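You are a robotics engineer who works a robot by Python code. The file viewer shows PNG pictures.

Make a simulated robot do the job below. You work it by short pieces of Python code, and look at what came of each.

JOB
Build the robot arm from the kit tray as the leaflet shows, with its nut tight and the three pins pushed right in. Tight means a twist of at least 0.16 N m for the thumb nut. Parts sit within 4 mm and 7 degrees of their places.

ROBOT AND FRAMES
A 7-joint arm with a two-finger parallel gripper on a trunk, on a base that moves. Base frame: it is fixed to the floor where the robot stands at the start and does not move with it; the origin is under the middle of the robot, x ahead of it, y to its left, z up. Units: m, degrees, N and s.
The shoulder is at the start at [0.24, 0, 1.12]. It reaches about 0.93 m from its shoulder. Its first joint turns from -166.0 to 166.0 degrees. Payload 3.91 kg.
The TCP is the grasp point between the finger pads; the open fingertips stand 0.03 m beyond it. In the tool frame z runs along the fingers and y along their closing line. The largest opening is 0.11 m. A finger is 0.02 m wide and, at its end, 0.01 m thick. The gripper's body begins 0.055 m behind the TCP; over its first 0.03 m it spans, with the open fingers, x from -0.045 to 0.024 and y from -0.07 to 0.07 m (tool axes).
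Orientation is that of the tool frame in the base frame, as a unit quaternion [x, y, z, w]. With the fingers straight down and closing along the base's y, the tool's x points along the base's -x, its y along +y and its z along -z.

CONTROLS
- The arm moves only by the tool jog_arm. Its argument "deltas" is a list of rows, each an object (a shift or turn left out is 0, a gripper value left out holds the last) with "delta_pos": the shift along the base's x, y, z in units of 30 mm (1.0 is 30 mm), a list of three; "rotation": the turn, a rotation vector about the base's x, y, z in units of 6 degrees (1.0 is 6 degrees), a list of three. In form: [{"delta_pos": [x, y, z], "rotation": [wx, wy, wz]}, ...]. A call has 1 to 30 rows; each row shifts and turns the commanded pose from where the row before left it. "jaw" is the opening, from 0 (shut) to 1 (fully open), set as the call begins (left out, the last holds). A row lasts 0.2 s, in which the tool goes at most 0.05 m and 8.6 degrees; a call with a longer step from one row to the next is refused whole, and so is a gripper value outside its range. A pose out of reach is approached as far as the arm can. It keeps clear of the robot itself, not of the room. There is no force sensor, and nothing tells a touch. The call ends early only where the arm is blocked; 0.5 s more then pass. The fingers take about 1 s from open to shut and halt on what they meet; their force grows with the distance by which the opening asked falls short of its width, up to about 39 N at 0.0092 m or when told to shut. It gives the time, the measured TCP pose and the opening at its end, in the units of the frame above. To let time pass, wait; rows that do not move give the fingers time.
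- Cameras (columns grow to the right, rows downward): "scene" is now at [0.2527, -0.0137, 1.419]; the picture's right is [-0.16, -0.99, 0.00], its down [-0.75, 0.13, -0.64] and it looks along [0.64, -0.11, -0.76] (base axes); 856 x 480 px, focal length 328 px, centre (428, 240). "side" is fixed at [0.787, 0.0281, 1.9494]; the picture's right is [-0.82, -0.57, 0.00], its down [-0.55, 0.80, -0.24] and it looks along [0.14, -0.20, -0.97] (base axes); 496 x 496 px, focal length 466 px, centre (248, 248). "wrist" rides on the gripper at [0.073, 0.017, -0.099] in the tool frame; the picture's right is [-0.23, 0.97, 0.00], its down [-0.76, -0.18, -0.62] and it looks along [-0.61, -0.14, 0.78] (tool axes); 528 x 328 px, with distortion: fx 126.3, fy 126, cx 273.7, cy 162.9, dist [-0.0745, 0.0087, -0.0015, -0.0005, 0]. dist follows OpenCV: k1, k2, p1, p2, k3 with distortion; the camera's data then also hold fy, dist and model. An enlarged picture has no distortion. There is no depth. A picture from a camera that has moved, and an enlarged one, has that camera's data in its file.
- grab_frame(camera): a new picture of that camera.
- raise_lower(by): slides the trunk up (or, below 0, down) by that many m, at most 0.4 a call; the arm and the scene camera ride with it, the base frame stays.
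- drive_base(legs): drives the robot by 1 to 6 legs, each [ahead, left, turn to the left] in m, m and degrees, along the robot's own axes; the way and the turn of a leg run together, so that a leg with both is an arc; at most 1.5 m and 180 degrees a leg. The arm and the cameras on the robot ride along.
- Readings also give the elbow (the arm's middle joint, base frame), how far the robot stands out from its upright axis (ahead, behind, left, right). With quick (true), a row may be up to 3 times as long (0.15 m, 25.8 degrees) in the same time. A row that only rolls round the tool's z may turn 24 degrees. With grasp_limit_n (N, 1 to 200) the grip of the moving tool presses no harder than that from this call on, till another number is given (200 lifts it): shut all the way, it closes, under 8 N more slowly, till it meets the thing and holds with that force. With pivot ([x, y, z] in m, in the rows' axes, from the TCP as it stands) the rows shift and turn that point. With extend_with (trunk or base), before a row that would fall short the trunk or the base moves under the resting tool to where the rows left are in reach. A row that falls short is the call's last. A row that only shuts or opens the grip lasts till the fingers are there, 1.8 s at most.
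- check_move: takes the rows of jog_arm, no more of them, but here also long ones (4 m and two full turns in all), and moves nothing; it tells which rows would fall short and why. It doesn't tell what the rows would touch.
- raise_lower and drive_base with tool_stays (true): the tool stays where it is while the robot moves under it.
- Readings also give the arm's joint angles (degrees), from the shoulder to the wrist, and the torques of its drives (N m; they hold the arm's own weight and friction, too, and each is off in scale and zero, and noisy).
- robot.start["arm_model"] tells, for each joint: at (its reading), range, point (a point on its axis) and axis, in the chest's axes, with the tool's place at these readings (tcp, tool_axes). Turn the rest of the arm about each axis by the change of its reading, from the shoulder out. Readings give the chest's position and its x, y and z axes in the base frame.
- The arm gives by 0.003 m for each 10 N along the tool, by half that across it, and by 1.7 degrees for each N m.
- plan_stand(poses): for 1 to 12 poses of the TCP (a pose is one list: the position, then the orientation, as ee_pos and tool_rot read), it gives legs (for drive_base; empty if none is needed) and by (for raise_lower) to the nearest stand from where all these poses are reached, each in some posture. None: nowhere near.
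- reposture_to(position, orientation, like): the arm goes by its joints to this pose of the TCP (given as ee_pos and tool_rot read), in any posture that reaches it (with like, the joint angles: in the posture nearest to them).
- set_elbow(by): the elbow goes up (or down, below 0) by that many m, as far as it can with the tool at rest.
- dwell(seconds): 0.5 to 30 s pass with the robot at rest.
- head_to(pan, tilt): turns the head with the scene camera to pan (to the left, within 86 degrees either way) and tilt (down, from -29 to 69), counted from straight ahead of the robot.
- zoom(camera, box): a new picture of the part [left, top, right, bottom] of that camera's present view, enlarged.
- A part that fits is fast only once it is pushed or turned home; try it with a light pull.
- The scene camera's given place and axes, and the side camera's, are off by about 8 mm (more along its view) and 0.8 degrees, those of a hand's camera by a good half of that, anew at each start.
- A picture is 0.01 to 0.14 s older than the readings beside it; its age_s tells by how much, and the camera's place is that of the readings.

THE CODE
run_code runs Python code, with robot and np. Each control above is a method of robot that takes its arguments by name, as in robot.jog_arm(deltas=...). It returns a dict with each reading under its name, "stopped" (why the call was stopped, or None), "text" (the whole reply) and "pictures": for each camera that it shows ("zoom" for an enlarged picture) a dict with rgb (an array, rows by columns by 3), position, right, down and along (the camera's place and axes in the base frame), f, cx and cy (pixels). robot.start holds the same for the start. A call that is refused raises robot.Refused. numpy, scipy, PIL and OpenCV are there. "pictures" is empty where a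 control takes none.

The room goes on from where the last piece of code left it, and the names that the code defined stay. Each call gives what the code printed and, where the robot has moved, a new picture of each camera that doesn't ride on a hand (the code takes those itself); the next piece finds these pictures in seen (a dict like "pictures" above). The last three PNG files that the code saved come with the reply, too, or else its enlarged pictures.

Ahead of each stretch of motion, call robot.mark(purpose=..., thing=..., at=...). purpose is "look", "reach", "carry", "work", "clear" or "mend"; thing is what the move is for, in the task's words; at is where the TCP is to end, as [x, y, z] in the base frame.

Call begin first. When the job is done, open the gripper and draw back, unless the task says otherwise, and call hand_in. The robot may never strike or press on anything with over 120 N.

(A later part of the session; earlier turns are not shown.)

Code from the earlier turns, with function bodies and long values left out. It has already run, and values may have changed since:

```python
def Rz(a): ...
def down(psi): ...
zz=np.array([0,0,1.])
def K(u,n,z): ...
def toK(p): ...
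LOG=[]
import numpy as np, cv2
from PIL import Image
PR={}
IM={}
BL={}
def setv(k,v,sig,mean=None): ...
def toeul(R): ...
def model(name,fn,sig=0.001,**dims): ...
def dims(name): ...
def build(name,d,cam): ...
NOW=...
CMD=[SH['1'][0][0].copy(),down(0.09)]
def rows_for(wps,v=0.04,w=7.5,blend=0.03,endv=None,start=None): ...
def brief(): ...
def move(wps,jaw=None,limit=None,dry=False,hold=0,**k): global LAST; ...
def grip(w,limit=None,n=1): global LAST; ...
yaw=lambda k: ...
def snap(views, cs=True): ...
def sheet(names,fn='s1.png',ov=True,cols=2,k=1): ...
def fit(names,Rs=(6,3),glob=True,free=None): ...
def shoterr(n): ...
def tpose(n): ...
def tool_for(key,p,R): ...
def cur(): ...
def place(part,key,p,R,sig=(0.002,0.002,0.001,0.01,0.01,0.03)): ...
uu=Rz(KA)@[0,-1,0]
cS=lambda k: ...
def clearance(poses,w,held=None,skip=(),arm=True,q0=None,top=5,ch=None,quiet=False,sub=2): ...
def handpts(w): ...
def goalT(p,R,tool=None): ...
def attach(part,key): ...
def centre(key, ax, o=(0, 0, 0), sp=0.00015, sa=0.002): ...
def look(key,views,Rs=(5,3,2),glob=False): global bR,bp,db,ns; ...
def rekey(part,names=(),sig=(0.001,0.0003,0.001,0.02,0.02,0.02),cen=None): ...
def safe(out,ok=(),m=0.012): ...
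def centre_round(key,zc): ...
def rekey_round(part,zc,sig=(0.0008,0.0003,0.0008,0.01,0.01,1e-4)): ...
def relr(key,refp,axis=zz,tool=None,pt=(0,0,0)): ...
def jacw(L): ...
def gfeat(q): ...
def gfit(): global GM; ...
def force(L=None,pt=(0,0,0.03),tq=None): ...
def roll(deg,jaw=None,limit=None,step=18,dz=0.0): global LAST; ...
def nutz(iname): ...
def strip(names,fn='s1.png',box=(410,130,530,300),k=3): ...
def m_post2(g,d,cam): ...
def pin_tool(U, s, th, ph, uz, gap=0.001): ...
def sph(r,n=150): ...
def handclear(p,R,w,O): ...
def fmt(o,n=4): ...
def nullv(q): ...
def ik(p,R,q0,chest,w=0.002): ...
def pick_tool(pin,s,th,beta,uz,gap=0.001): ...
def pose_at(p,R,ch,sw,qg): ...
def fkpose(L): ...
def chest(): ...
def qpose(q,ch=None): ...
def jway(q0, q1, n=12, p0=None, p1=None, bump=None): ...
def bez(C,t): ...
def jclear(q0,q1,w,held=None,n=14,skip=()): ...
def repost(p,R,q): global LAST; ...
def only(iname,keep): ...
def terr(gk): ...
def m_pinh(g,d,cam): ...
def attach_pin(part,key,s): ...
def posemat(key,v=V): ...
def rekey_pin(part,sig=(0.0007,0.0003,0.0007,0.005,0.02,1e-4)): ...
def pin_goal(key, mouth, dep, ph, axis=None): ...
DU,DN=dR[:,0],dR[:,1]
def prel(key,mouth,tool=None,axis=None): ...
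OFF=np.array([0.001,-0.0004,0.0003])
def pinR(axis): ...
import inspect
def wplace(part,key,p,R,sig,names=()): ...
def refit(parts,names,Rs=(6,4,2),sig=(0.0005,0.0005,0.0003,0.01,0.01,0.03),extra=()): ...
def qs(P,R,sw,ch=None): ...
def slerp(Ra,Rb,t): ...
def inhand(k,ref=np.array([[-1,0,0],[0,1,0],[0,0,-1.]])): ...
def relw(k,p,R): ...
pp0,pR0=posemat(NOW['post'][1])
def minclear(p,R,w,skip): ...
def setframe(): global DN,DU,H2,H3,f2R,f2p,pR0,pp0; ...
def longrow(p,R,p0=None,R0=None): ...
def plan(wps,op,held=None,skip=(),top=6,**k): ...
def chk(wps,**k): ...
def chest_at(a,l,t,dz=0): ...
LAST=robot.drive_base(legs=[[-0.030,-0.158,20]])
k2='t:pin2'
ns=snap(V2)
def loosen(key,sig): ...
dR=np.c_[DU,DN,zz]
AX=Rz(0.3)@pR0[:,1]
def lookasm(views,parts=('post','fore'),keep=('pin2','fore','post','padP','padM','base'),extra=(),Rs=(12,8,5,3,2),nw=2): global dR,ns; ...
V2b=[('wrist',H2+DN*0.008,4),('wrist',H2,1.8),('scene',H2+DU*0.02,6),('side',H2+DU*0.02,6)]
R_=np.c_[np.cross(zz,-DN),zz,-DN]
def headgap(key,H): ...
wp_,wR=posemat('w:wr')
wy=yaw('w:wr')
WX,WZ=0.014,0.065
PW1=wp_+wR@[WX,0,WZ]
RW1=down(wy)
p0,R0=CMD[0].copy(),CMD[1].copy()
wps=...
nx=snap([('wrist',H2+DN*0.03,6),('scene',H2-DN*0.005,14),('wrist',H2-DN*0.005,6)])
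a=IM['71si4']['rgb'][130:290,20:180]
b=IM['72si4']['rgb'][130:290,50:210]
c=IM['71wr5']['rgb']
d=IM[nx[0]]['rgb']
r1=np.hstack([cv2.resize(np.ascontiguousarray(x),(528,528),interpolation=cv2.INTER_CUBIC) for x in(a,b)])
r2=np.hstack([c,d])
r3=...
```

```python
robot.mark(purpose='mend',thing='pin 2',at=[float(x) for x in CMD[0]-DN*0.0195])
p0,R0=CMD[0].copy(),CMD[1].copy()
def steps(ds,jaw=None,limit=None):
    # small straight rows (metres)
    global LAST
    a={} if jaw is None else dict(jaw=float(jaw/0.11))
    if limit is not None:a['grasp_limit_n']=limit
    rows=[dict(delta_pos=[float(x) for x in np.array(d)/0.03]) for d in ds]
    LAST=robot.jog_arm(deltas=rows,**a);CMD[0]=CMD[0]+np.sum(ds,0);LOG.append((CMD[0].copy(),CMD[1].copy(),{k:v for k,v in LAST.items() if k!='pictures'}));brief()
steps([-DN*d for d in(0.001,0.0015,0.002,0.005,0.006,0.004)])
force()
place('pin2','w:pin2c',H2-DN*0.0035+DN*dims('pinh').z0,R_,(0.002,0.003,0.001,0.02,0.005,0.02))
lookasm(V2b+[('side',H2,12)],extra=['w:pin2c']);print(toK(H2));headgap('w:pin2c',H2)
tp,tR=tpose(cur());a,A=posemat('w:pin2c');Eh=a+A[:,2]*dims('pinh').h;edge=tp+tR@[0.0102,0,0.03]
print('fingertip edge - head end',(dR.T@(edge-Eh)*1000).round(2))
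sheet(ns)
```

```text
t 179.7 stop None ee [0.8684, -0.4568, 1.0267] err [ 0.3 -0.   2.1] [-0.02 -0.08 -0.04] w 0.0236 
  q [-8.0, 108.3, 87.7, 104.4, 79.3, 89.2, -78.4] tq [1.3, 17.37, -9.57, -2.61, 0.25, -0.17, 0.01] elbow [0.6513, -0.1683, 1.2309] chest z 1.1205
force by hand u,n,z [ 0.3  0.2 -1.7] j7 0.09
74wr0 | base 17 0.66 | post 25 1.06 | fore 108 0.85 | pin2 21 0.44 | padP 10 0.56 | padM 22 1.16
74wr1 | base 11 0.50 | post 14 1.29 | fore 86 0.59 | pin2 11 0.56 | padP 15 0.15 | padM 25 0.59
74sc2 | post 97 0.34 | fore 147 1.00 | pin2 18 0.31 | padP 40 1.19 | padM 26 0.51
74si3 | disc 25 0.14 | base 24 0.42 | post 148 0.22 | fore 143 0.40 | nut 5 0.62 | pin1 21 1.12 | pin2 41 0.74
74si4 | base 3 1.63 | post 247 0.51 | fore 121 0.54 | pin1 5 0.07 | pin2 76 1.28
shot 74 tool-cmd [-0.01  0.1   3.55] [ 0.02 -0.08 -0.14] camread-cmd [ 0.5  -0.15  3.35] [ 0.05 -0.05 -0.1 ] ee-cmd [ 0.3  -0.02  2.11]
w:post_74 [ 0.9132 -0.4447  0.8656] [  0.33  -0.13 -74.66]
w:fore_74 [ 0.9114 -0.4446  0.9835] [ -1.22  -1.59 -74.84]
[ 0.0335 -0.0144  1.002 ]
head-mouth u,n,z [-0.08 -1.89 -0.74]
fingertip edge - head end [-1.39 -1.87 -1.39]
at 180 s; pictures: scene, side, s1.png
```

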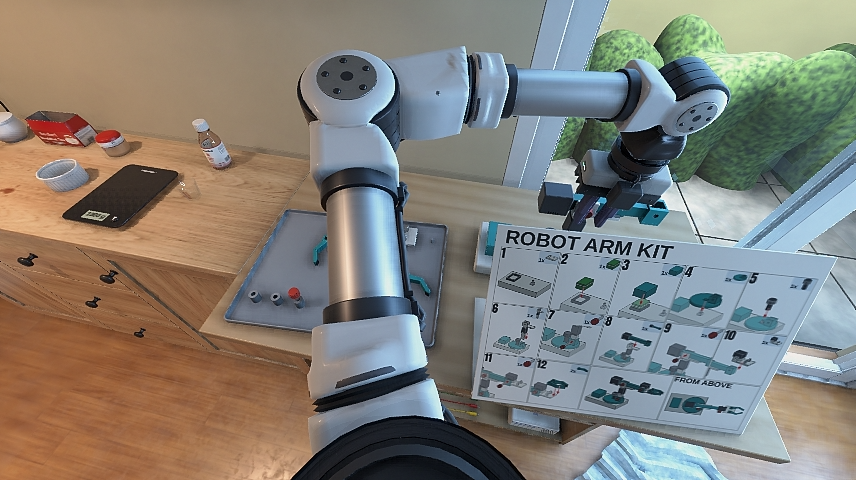

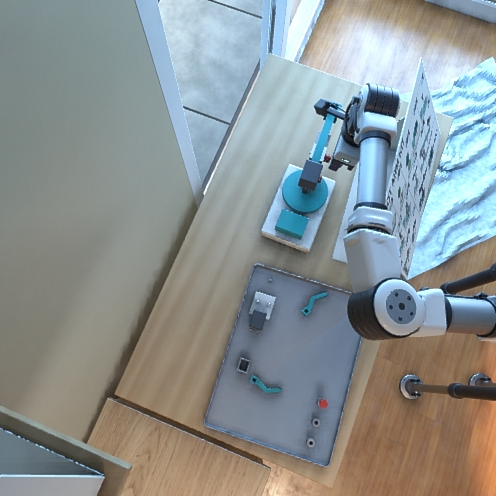

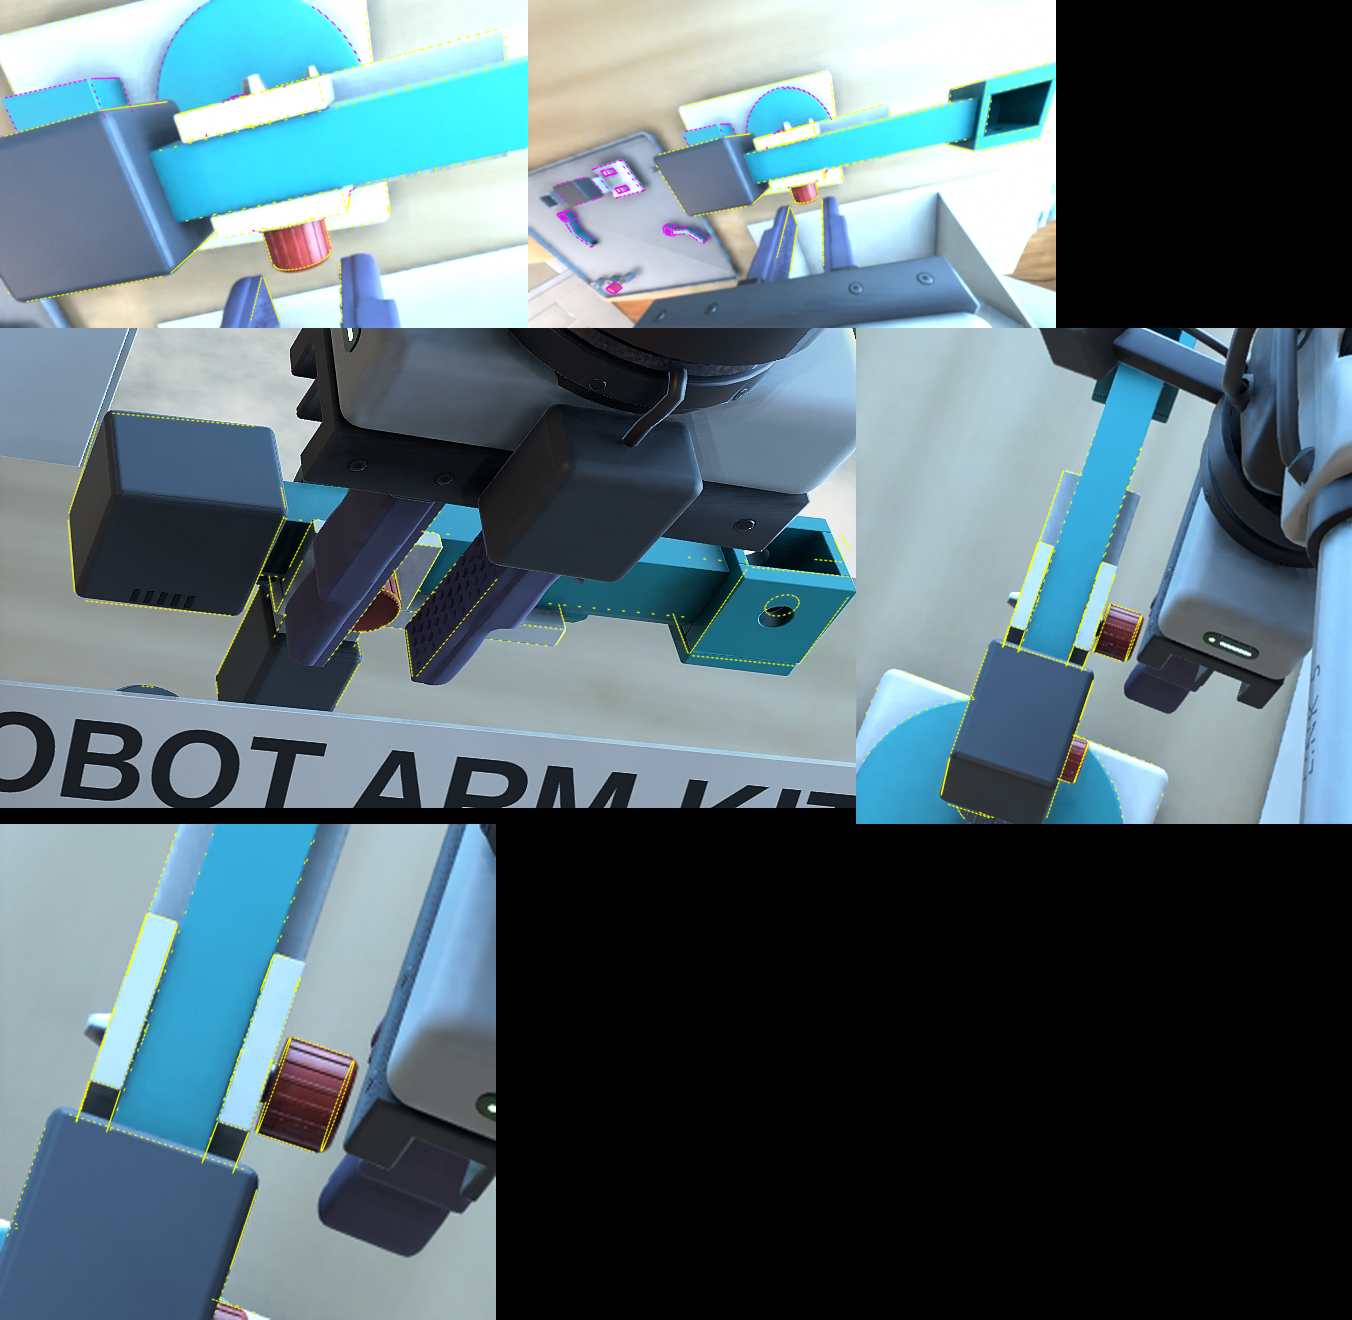

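```python
for k in ns: IM[k]['skip']=list(set(IM[k].get('skip',[]))|{'fore'});BL.pop((k,'fore'),None)
place('fore','w:fore3',pp0+pR0@[0.0003,0,dims('post2').hz-dims('fore').hz-0.0002],pR0,(0.003,0.003,0.001,0.03,0.03,0.05))
robot.mark(purpose='work',thing='pin 2',at=[float(x) for x in CMD[0]+DN*0.007])
grip(0.0)
steps([DN*0.0012+DU*0.001-zz*0.0015,DN*0.002,DN*0.002,DN*0.0018])
force()
place('pin2','w:pin2d',H2+DN*0.003+DN*dims('pinh').z0,R_,(0.002,0.003,0.001,0.02,0.005,0.02))
lookasm(V2b+[('side',H2,12)],extra=['w:pin2d']);print(toK(H2));headgap('w:pin2d',H2)
sheet(ns[2:3]+ns[4:],ov=False,k=1.3)
```

```text
t 180.7 stop None ee [0.8687, -0.4566, 1.0263] err [0.6 0.2 1.7] [-0.02 -0.08 -0.04] w 0.0 
  q [-8.0, 108.2, 87.8, 104.4, 79.3, 89.2, -78.3] tq [1.23, 18.4, -10.25, -2.36, 0.17, -0.08, -0.08] elbow [0.6513, -0.1683, 1.2309] chest z 1.1205
t 181.7 stop None ee [0.8736, -0.4568, 1.0236] err [-1.5 -0.9  0.5] [-0.04  0.04 -0.03] w 0.0 
  q [-7.6, 108.0, 88.2, 103.2, 79.6, 89.1, -77.6] tq [0.68, 18.3, -10.02, -3.32, 0.58, -0.18, 0.0] elbow [0.6543, -0.169, 1.232] chest z 1.1205
force by hand u,n,z [ 0.7  1.4 -0.3] j7 0.08
75wr0 | base 4 0.48 | post 38 0.66 | fore 80 0.66 | pin2 20 0.46 | padP 7 0.18 | padM 6 1.23
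75wr1 | base 24 0.16 | post 13 0.48 | fore 132 0.35 | pin2 9 0.20 | padP 13 1.53 | padM 7 1.47
75sc2 | post 102 0.51 | fore 205 0.26 | pin2 3 0.04 | padP 11 2.09 | padM 19 0.72
75si3 | disc 24 0.24 | base 22 0.43 | post 66 0.67 | fore 107 0.35 | nut 5 0.44 | pin1 23 1.09 | pin2 7 0.21
75si4 | base 5 0.94 | post 72 0.87 | fore 80 0.28 | pin1 12 0.62 | pin2 17 0.30
shot 75 tool-cmd [-0.95 -0.01  2.19] [-0.02  0.07 -0.2 ] camread-cmd [-0.56  0.11  2.04] [ 0.02  0.07 -0.08] ee-cmd [-1.51 -0.91  0.51]
w:post_75 [ 0.9113 -0.4448  0.8668] [ -0.37  -0.13 -74.51]
w:fore_75 [ 0.9151 -0.4451  0.9806] [ -1.44  -0.14 -75.11]
[ 0.0332 -0.0146  1.0034]
head-mouth u,n,z [ 0.27  2.59 -1.48]
at 182 s; pictures: scene, side, s1.png
```

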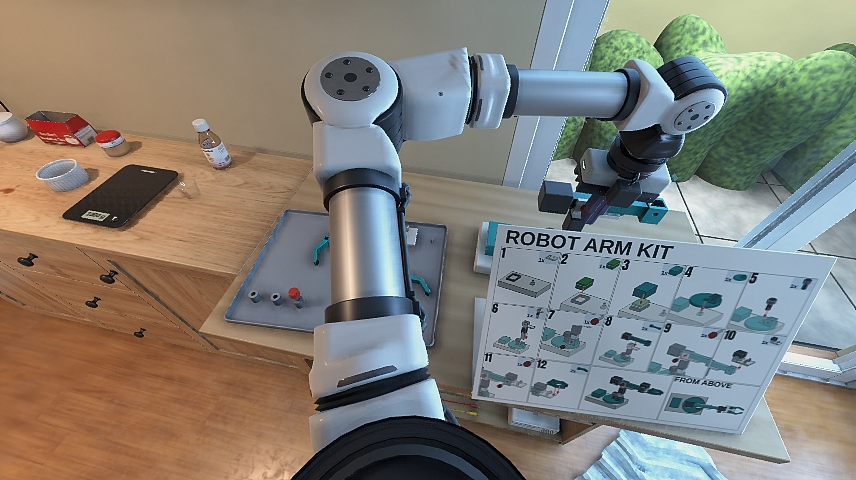

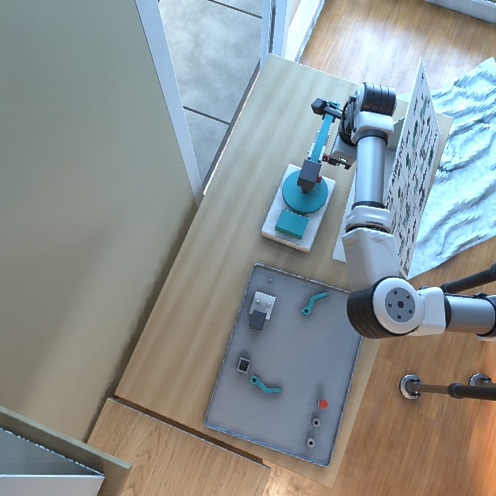

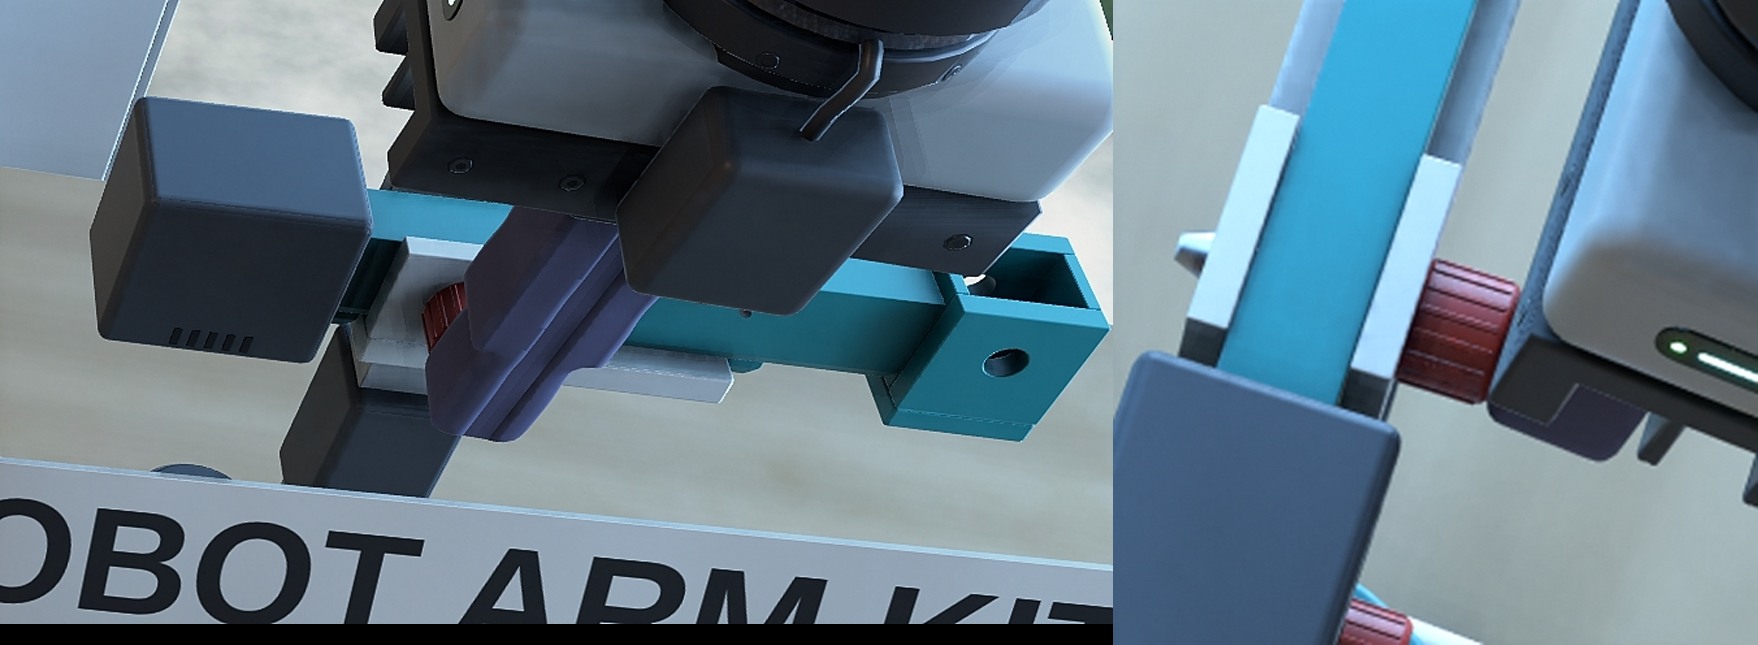

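```python
for k in ns: IM[k]['skip']=list(IM[k]['parts'])
for kk in [k for k in BL if k[0] in ns]: BL.pop(kk)
robot.mark(purpose='clear',thing='pin 2',at=[float(x) for x in CMD[0]-DN*0.012+zz*0.05-DU*0.01])
steps([-DN*0.001,-DN*0.0012,-DN*0.0015,-DN*0.003+zz*0.003,-DN*0.003+zz*0.015,-DN*0.002+zz*0.022-DU*0.004,zz*0.012-DU*0.006])
# neutral poses as the start of the fit
place('post','w:postN',*posemat('w:post_60'),(0.001,0.001,0.0005,0.03,0.03,0.05));place('fore','w:foreN',*posemat('w:fore_60'),(0.003,0.003,0.001,0.03,0.03,0.05))
setframe()
place('pin2','w:pin2e',H2+DN*(dims('pinh').z0-0.0005),R_,(0.001,0.002,0.001,0.02,0.005,0.02))
lookasm([('wrist',H2,3.5),('wrist',H2,1.8),('scene',H2+DU*0.02,6),('side',H2+DU*0.02,6),('side',H2,12)],extra=['w:pin2e'],Rs=(6,4,3,2));print(toK(H2));headgap('w:pin2e',H2)
sheet(ns,ov=False)
```

```text
t 183.5 stop None ee [0.8619, -0.4489, 1.0761] err [0.7 0.5 1. ] [-0.02 -0.08 -0.04] w 0.0 
  q [-9.8, 111.8, 83.1, 103.2, 74.9, 92.7, -76.6] tq [1.29, 17.89, -9.54, -2.72, 0.18, 0.0, -0.02] elbow [0.6395, -0.1664, 1.2572] chest z 1.1205
76wr0 | base 60 0.29 | post 27 0.47 | fore 147 0.36 | pin2 10 0.21 | padP 4 2.03 | padM 14 2.10
76wr1 | base 29 0.14 | post 18 0.71 | fore 100 0.34 | pin2 11 0.45 | padP 13 1.56 | padM 7 1.27
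76sc2 | post 154 0.37 | fore 301 0.14 | pin2 44 0.30 | padP 25 2.04
76si3 | disc 23 0.12 | base 24 0.40 | post 186 0.35 | fore 229 0.38 | nut 8 0.41 | pin1 20 1.11 | pin2 40 0.21
76si4 | base 5 0.98 | post 291 0.58 | fore 135 0.55 | pin1 9 1.13 | pin2 89 0.40
shot 76 tool-cmd [0.55 0.06 2.19] [-0.04 -0.06 -0.1 ] camread-cmd [0.84 0.29 2.13] [-0.03 -0.07 -0.05] ee-cmd [0.73 0.48 1.01]
w:post_76 [ 0.9137 -0.4449  0.8654] [  0.48  -0.25 -74.7 ]
w:fore_76 [ 0.9121 -0.4447  0.9822] [ -0.02  -0.1  -74.99]
[ 0.0336 -0.0144  1.0019]
head-mouth u,n,z [-0.12 -0.57 -0.8 ]
at 184 s; pictures: scene, side, s1.png
```

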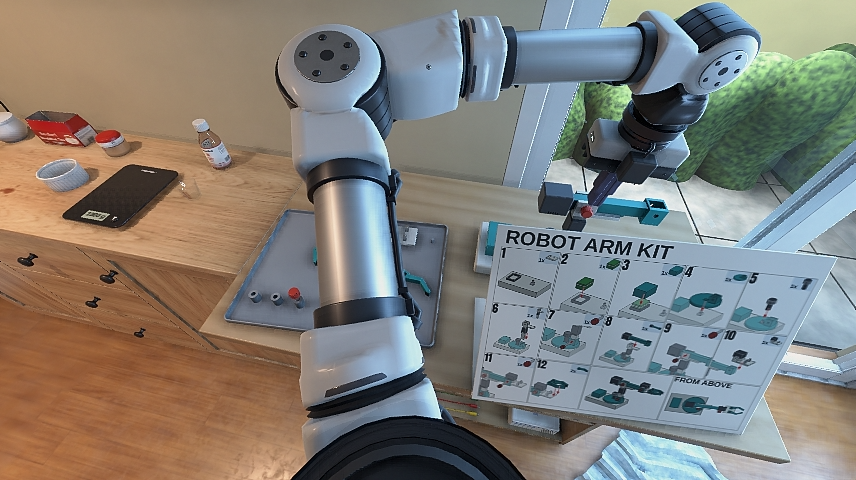

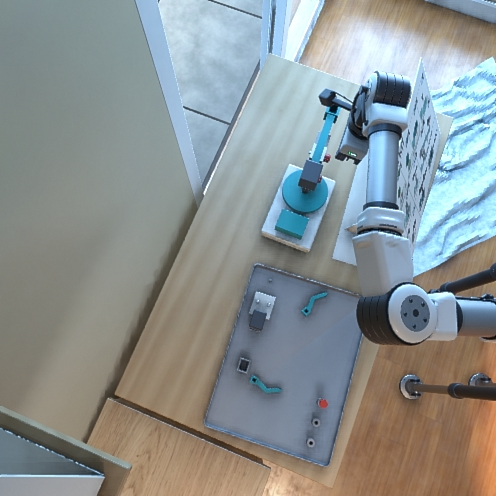

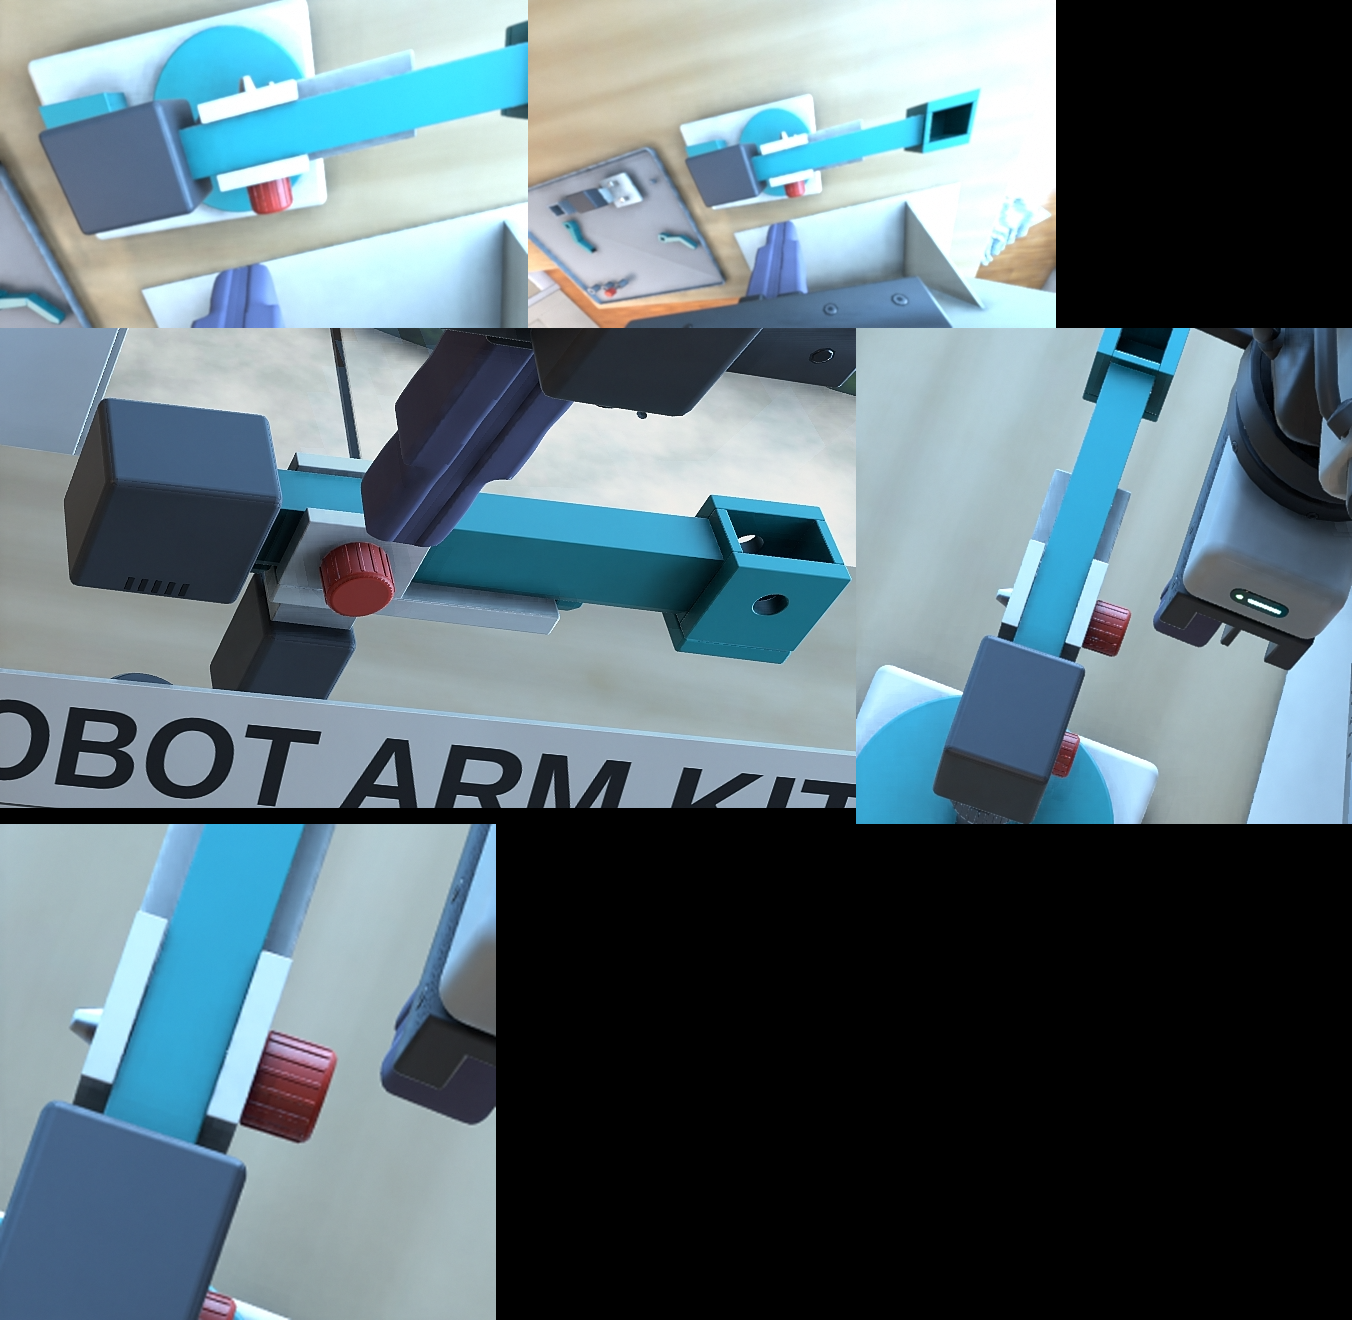

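```python
p0,R0=CMD[0].copy(),CMD[1].copy()
wps=[(K(-0.11,-0.04,1.075),slerp(R0,RW1,0.35)),(PW1-OFF+uu*0.06+[0,0,0.12],slerp(R0,RW1,0.9)),(PW1-OFF+[0,0,0.05],RW1),(PW1-OFF,RW1)]
out,q=plan(wps,0.048,top=8,v=0.04,w=7.5,blend=0.03)
safe(out,ok=[('finger','wr')],m=0.014)
robot.mark(purpose='reach',thing='wrist part',at=[float(x) for x in PW1])
move(wps,jaw=0.048,limit=200,v=0.04,w=7.5,blend=0.03)
VW=[('wrist',wp_+wR@[0.0,0,0.04],2.6),('wrist',wp_+wR@[0.03,0,0.02],1.8),('scene',wp_+wR@[0.025,0,0.03],6),('side',wp_+wR@[0.025,0,0.03],6),('scene',K(0.08,0,1.0),5)]
ns=snap(VW)
fit(ns,(6,4,2),glob=False,free=['s:'+cur(),'cs#'+cur()]);shoterr(cur())
tp,tR=tpose(cur());print((wR.T@(tp-wp_)*1000).round(2))
force()
sheet(ns)
```

```text
17 rows; every row is in reach
clear: finger-wr 8.1 @17 | finger-fore 20.6 @4 | finger-tray 24.2 @17 | finger-post 32.2 @2.5 | finger-pin2 35.1 @1.5 | finger-table 39.8 @17 | rail-wr 63.7 @17 | rail-leaflet 77.9 @0 | joint margin 13 q [ -47.   93.   97.   97.   88.   83. -123.]
t 187.3 stop None ee [0.8185, -0.0831, 0.891] err [-1.3 -1.   1.7] [ 0.02 -0.16 -0.13] w 0.0472 
  q [-47.0, 98.6, 101.0, 97.6, 82.8, 78.0, -122.4] tq [-0.11, 20.6, -10.07, -1.3, 0.07, -0.18, -0.1] elbow [0.4675, -0.0223, 1.1652] chest z 1.1198
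77wr0 | wr 83 0.34 | fB 16 0.10 | padP 24 0.64 | padM 39 0.70
77wr1 | wr 60 0.37 | fB 16 0.34 | padP 15 0.16 | padM 25 0.50
77sc2 | wr 201 0.42 | fA 49 0.15 | padP 7 0.91 | padM 14 0.85
77si3 | 
77sc4 | post 163 0.29 | fore 274 0.15 | pin2 39 0.16
shot 77 tool-cmd [-1.01 -0.68  3.09] [ 0.02 -0.07 -0.14] camread-cmd [-0.87 -0.71  3.25] [ 0.01 -0.09 -0.12] ee-cmd [-1.27 -0.98  1.69]
[13.69 -2.   67.79]
force by hand u,n,z [-0.2  0.3 -0.8] j7 -0.02
at 187 s; pictures: scene, side, s1.png
```

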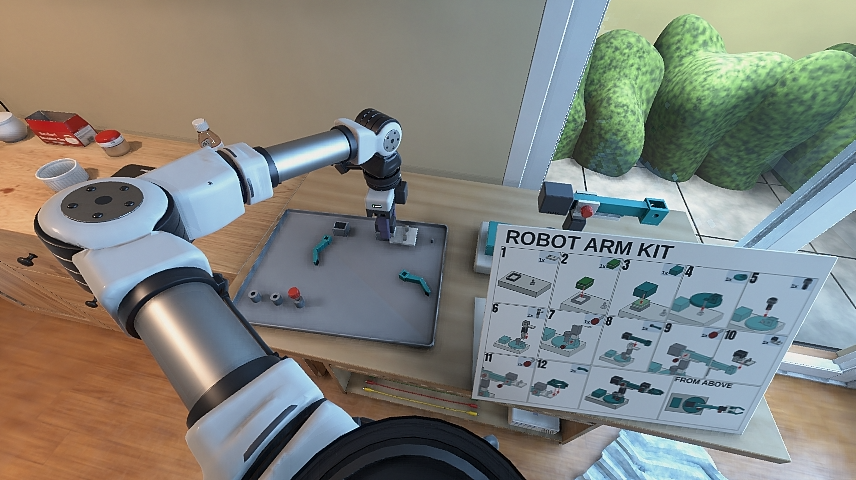

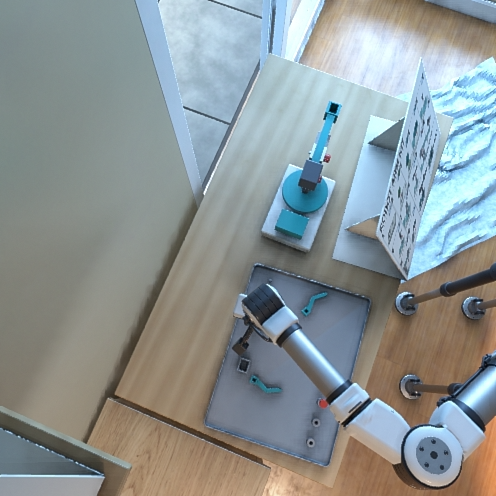

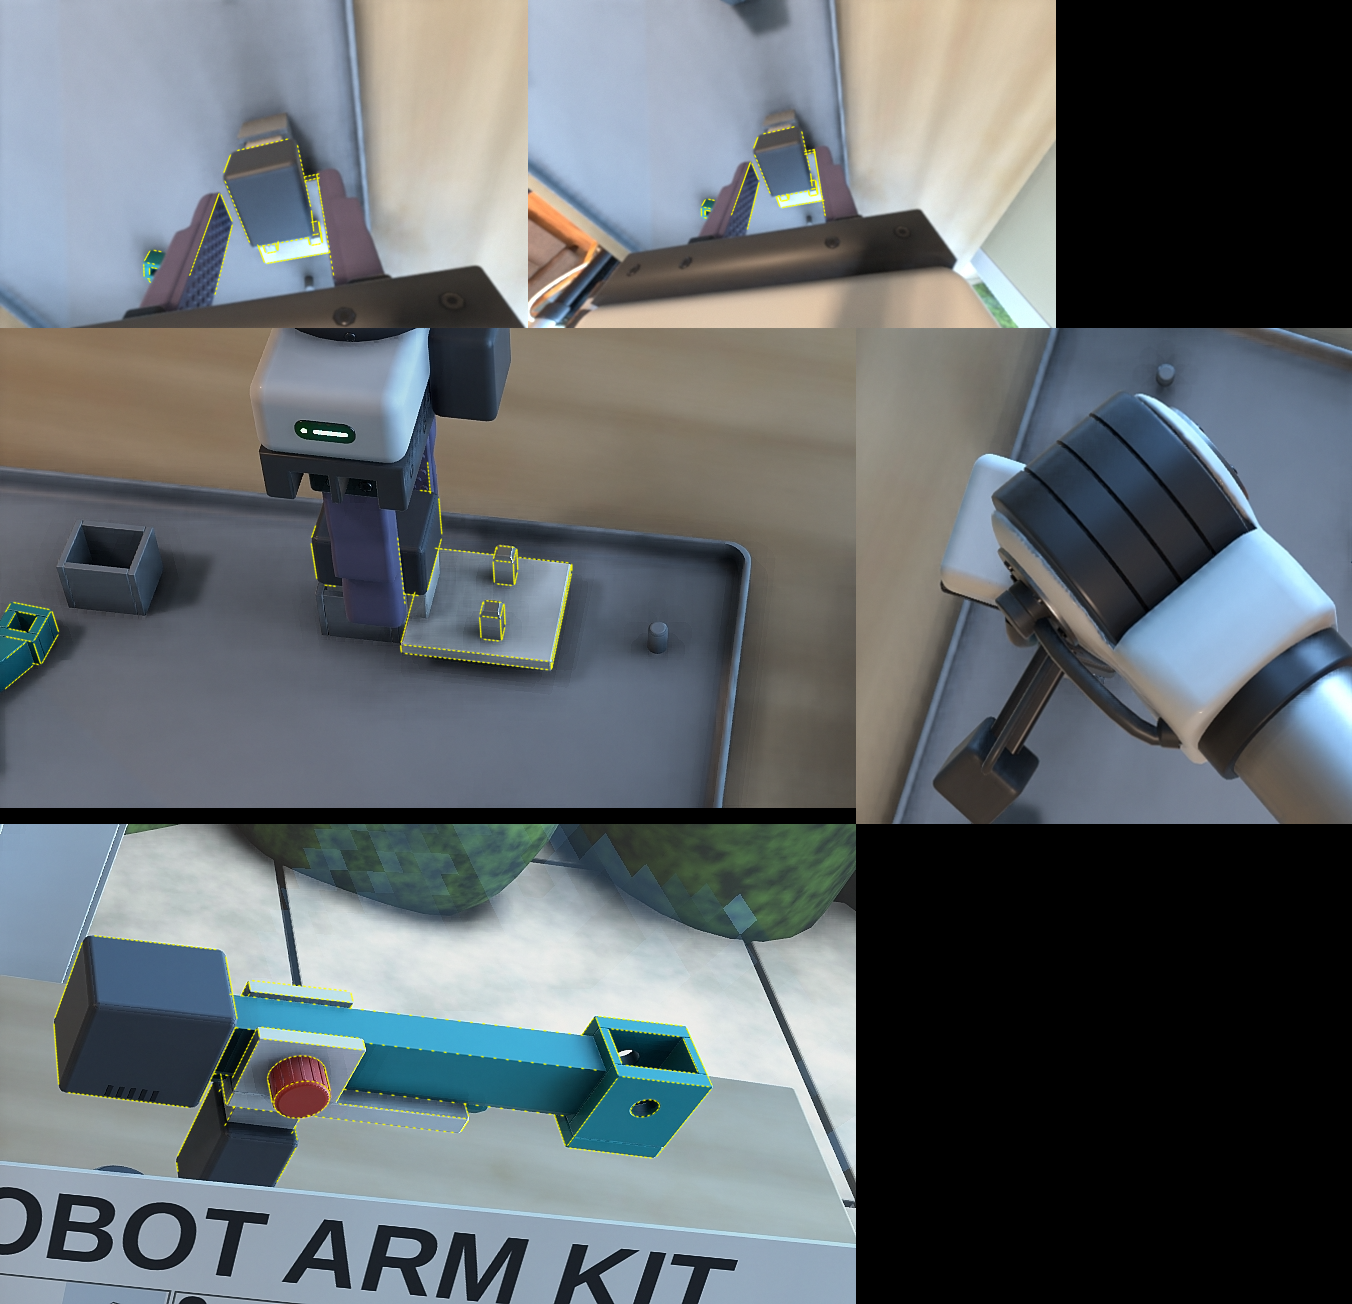

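```python
OFF=np.array([0.0003,-0.0004,0.002])
steps([wR@[0,0.002,-0.002],[0,0,0],[0,0,0],[0,0,0]],jaw=0.0)
force()
ns=snap(VW)
fit(ns,(6,4,2),glob=False,free=['s:'+cur(),'cs#'+cur()]);shoterr(cur())
kW='t:wr';attach('wr',kW)
for n_ in ns: IM[n_]['parts']['wr']=NOW['wr']
a,A=posemat(kW);setv(kW,[a[0],0,a[2],*toeul(A)],[0.001,0.0005,0.0003,0.005,0.005,0.01]);centre(kW,(0,1,0),(WX,0,0.047))
fit(ns,(4,2),glob=False,free=['s:'+cur(),'cs#'+cur(),kW]);shoterr(cur());inhand(kW)
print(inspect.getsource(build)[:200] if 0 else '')
import types
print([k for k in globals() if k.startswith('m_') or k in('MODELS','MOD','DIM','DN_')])
```

```text
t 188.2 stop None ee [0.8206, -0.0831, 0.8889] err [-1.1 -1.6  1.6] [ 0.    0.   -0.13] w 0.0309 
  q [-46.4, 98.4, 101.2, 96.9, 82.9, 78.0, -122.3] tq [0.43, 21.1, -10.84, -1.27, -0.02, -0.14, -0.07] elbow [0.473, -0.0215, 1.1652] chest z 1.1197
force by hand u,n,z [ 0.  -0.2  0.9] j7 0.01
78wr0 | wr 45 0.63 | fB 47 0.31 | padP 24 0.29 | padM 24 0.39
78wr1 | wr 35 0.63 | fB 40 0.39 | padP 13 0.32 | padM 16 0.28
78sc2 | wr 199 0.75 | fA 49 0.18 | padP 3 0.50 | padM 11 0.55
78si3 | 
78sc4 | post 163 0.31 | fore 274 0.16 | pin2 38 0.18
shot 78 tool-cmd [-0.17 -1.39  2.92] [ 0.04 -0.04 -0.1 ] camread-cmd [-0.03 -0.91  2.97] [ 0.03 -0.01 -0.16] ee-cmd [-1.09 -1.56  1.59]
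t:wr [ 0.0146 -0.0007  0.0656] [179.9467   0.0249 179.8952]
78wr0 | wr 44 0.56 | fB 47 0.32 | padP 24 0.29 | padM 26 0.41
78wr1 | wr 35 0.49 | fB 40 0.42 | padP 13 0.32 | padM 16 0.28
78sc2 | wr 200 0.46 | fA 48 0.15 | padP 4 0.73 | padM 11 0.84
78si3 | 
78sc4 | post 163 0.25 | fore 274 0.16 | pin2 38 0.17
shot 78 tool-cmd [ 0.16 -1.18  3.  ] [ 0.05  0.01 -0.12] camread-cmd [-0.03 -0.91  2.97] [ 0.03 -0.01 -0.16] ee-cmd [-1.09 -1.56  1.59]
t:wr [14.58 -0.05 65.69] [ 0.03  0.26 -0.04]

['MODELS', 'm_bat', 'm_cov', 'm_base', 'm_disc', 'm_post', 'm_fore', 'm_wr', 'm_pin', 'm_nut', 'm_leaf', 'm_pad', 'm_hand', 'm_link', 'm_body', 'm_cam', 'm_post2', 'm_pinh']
at 188 s; pictures: scene, side, 869_zoom.png, 871_zoom.png, 872_zoom.png
```

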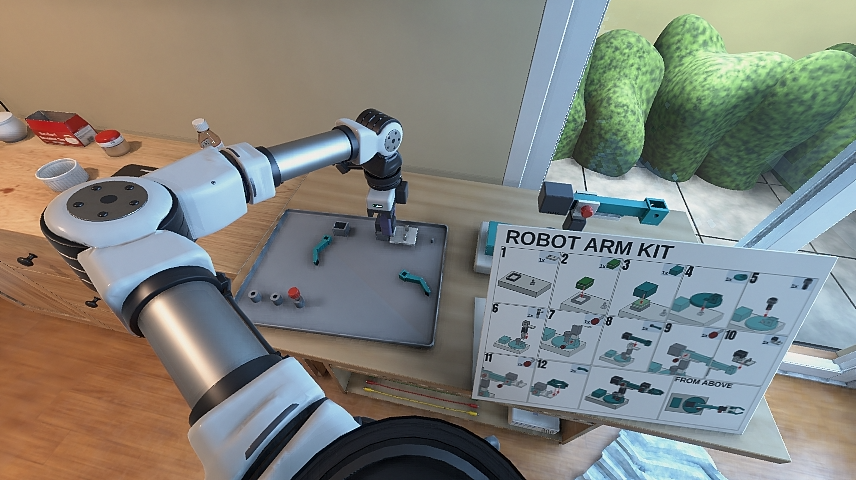

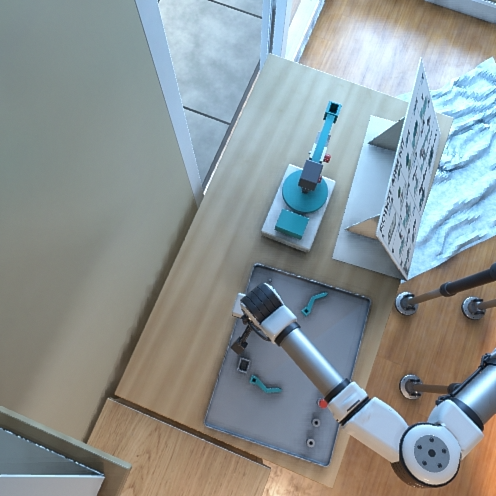

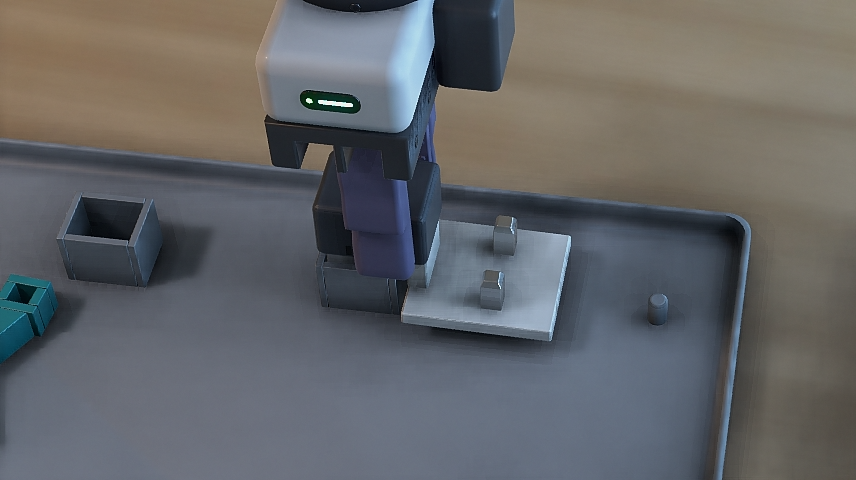

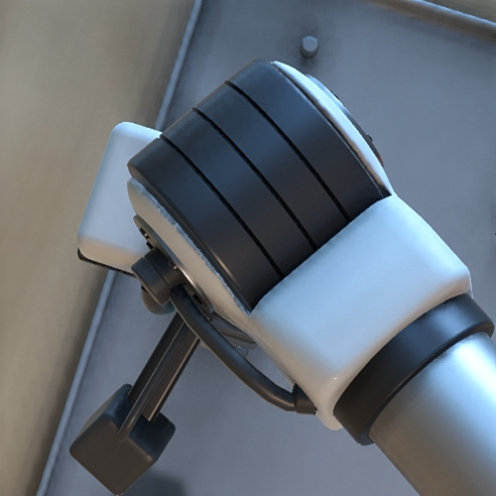

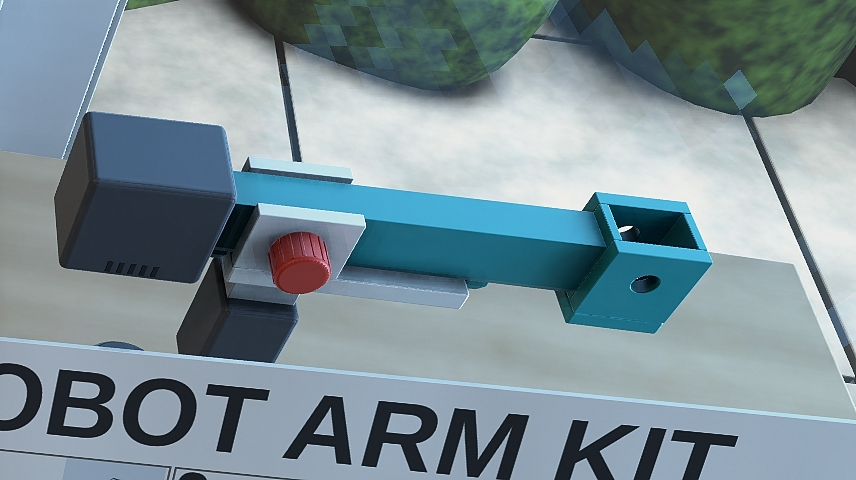

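```python
def m_wr2(g,d,cam):
    g.box(d.x0,d.x1,-d.b,d.b,d.z0,d.z1);g.rbox(-d.sa+d.sx,d.sa+d.sx,-d.sb,d.sb,d.s0,d.s1,0.002,cam,0.7)
    for s in(-1,1):
        g.box(d.px-d.p,d.px+d.p,s*d.py-d.p,s*d.py+d.p,d.z1,d.ph,top=0.4,bot=0.7);g.circ((d.ox,s*d.pb,d.hz0),d.hr,'y')
    g.box(d.ox-d.pa,d.ox+d.pa,-d.pb,d.pb,d.c,d.s0,top=0,bot=0.6);g.occ(-0.01,0.01,-0.007,0.007,0,0.004);g.occ(0.02,0.026,-0.009,0.009,0.014,0.033)
model('wr2',m_wr2,sig=0.0006,**dims('wr'),ox=0.0,pa=0.01207,pb=0.009,c=0.00287,hz0=0.01644,hr=0.0041)
PR['d:wr2'][1][[14,17,18]]=0.002
NOW['wr']=('wr2',kW)
setframe();df=dims('fore')
def wr_target(dz=0):
    dw=dims('wr2');return f2p+f2R@[df.x-dw.ox,0,df.hz2-dw.hz0+dz],f2R
ph,Rh=tool_for(kW,wr_target(0.037)[0],Rz(yaw(NOW['fore'][1])));print(toK(ph))
p0,R0=CMD[0].copy(),CMD[1].copy()
wps=[(p0+[0,0,0.07],R0),(K(-0.24,-0.004,1.07),slerp(R0,Rh,0.3)),(K(-0.12,0,1.118),Rh),(ph-OFF-uu*0.04+[0,0,0.025],Rh),(ph-OFF,Rh)]
rows,poses=rows_for(wps,v=0.038,w=7,blend=0.025);print([toK(p).round(3).tolist() for p,R in poses[:5]])
out,q=plan(wps,0.031,held='wr',skip=('wr',),top=8,v=0.038,w=7,blend=0.025)
```

```text
[0.1622 0.0055 1.0913]
[[-0.341, -0.007, 0.896], [-0.341, -0.007, 0.931], [-0.334, -0.007, 0.964], [-0.31, -0.006, 0.993], [-0.286, -0.005, 1.019]]
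19 rows; every row is in reach
clear: held-tray -3.0 @0 | held-table 2.1 @0 | held-fore 5.7 @19 | finger-tray 26.4 @0 | held-post 33.4 @15.5 | finger-table 37.8 @0 | held-pin2 40.8 @15 | finger-fore 41.4 @19 | joint margin 11 q [  16.  108.   88.   70.   73.   98. -159.]
at 188 s; pictures: scene, side
```

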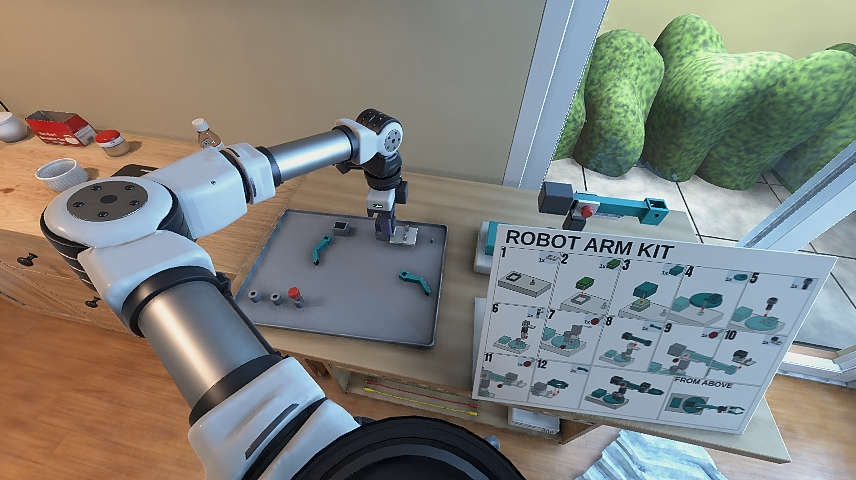

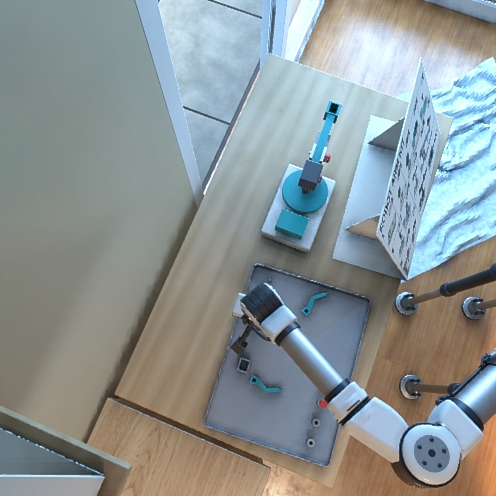

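```python
def move2(pre,wps,post=(),jaw=None,limit=None,op=0.03,held=None,skip=(),dry=False,ok=(),m=0.0,**k):
    global LAST
    rows=[dict(delta_pos=[float(x) for x in np.array(d)/0.03]) for d in pre];poses=[(CMD[0]+c,CMD[1]) for c in np.cumsum(pre,0)] if len(pre) else []
    st=poses[-1] if poses else tuple(CMD)
    r2,p2=rows_for(wps,start=st,**k);rows+=r2;poses+=p2
    for d in post: rows.append(dict(delta_pos=[float(x) for x in np.array(d)/0.03]));poses.append((poses[-1][0]+d,poses[-1][1]))
    t=robot.check_move(deltas=rows[:30])['text'];print(len(rows),'rows;',t)
    out,q=clearance([tuple(CMD)]+poses,op,held,skip,top=8)
    assert t.startswith('every row') and len(rows)<=30
    if m: safe(out,ok,m)
    if dry: return out,q
    a={}
    if jaw is not None:a['jaw']=float(np.clip(jaw/0.11,0,1))
    if limit is not None:a['grasp_limit_n']=limit
    LAST=robot.jog_arm(deltas=rows,**a);CMD[0],CMD[1]=poses[-1];LOG.append((CMD[0].copy(),CMD[1].copy(),{k:v for k,v in LAST.items() if k!='pictures'}));brief()
    if LAST['stopped']:print(LAST['text'])
ph,Rh=tool_for(kW,wr_target(0.039)[0],Rz(yaw(NOW['fore'][1])))
wps=[(p0+[0,0,0.075],R0),(K(-0.24,-0.004,1.07),slerp(R0,Rh,0.3)),(K(-0.12,0,1.118),Rh),(ph-OFF-uu*0.04+[0,0,0.023],Rh),(ph-OFF,Rh)]
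robot.mark(purpose='carry',thing='wrist part',at=[float(x) for x in tool_for(kW,*wr_target())[0]])
move2([zz*0.004,zz*0.011,zz*0.016],wps,op=0.031,held='wr',skip=('wr',),m=0.006,ok=[('held','tray'),('held','table')],v=0.038,w=7,blend=0.025)
force()
S3=f2p+f2R@[df.x,0,df.h]
VS=[('wrist',S3+zz*0.015,3.5),('wrist',S3,1.8),('scene',S3+DU*0.015+zz*0.02,6),('scene',S3-DU*0.06,4),('side',S3+DU*0.02+zz*0.02,6)]
ns=snap(VS)
sheet(ns)
```

```text
21 rows; every row is in reach
clear: held-tray -3.0 @0 | held-table 2.1 @0 | held-fore 7.7 @21 | finger-tray 26.4 @0 | held-post 33.5 @17.5 | finger-table 37.8 @0 | held-pin2 40.8 @17 | finger-fore 43.4 @21 | joint margin 11 q [  16.  109.   88.   70.   73.   98. -159.]
t 192.9 stop None ee [0.943, -0.5707, 1.0918] err [-2.3 -1.5  0.5] [-0.1   0.21 -0.27] w 0.0309 
  q [16.4, 112.5, 93.5, 69.6, 67.4, 94.5, -157.8] tq [0.38, 24.03, -9.29, -2.44, -0.12, -0.2, -0.05] elbow [0.7032, -0.3055, 1.2564] chest z 1.1182
force by hand u,n,z [ 0.1 -0.5  1.4] j7 0.03
at 193 s; pictures: scene, side, s1.png
```

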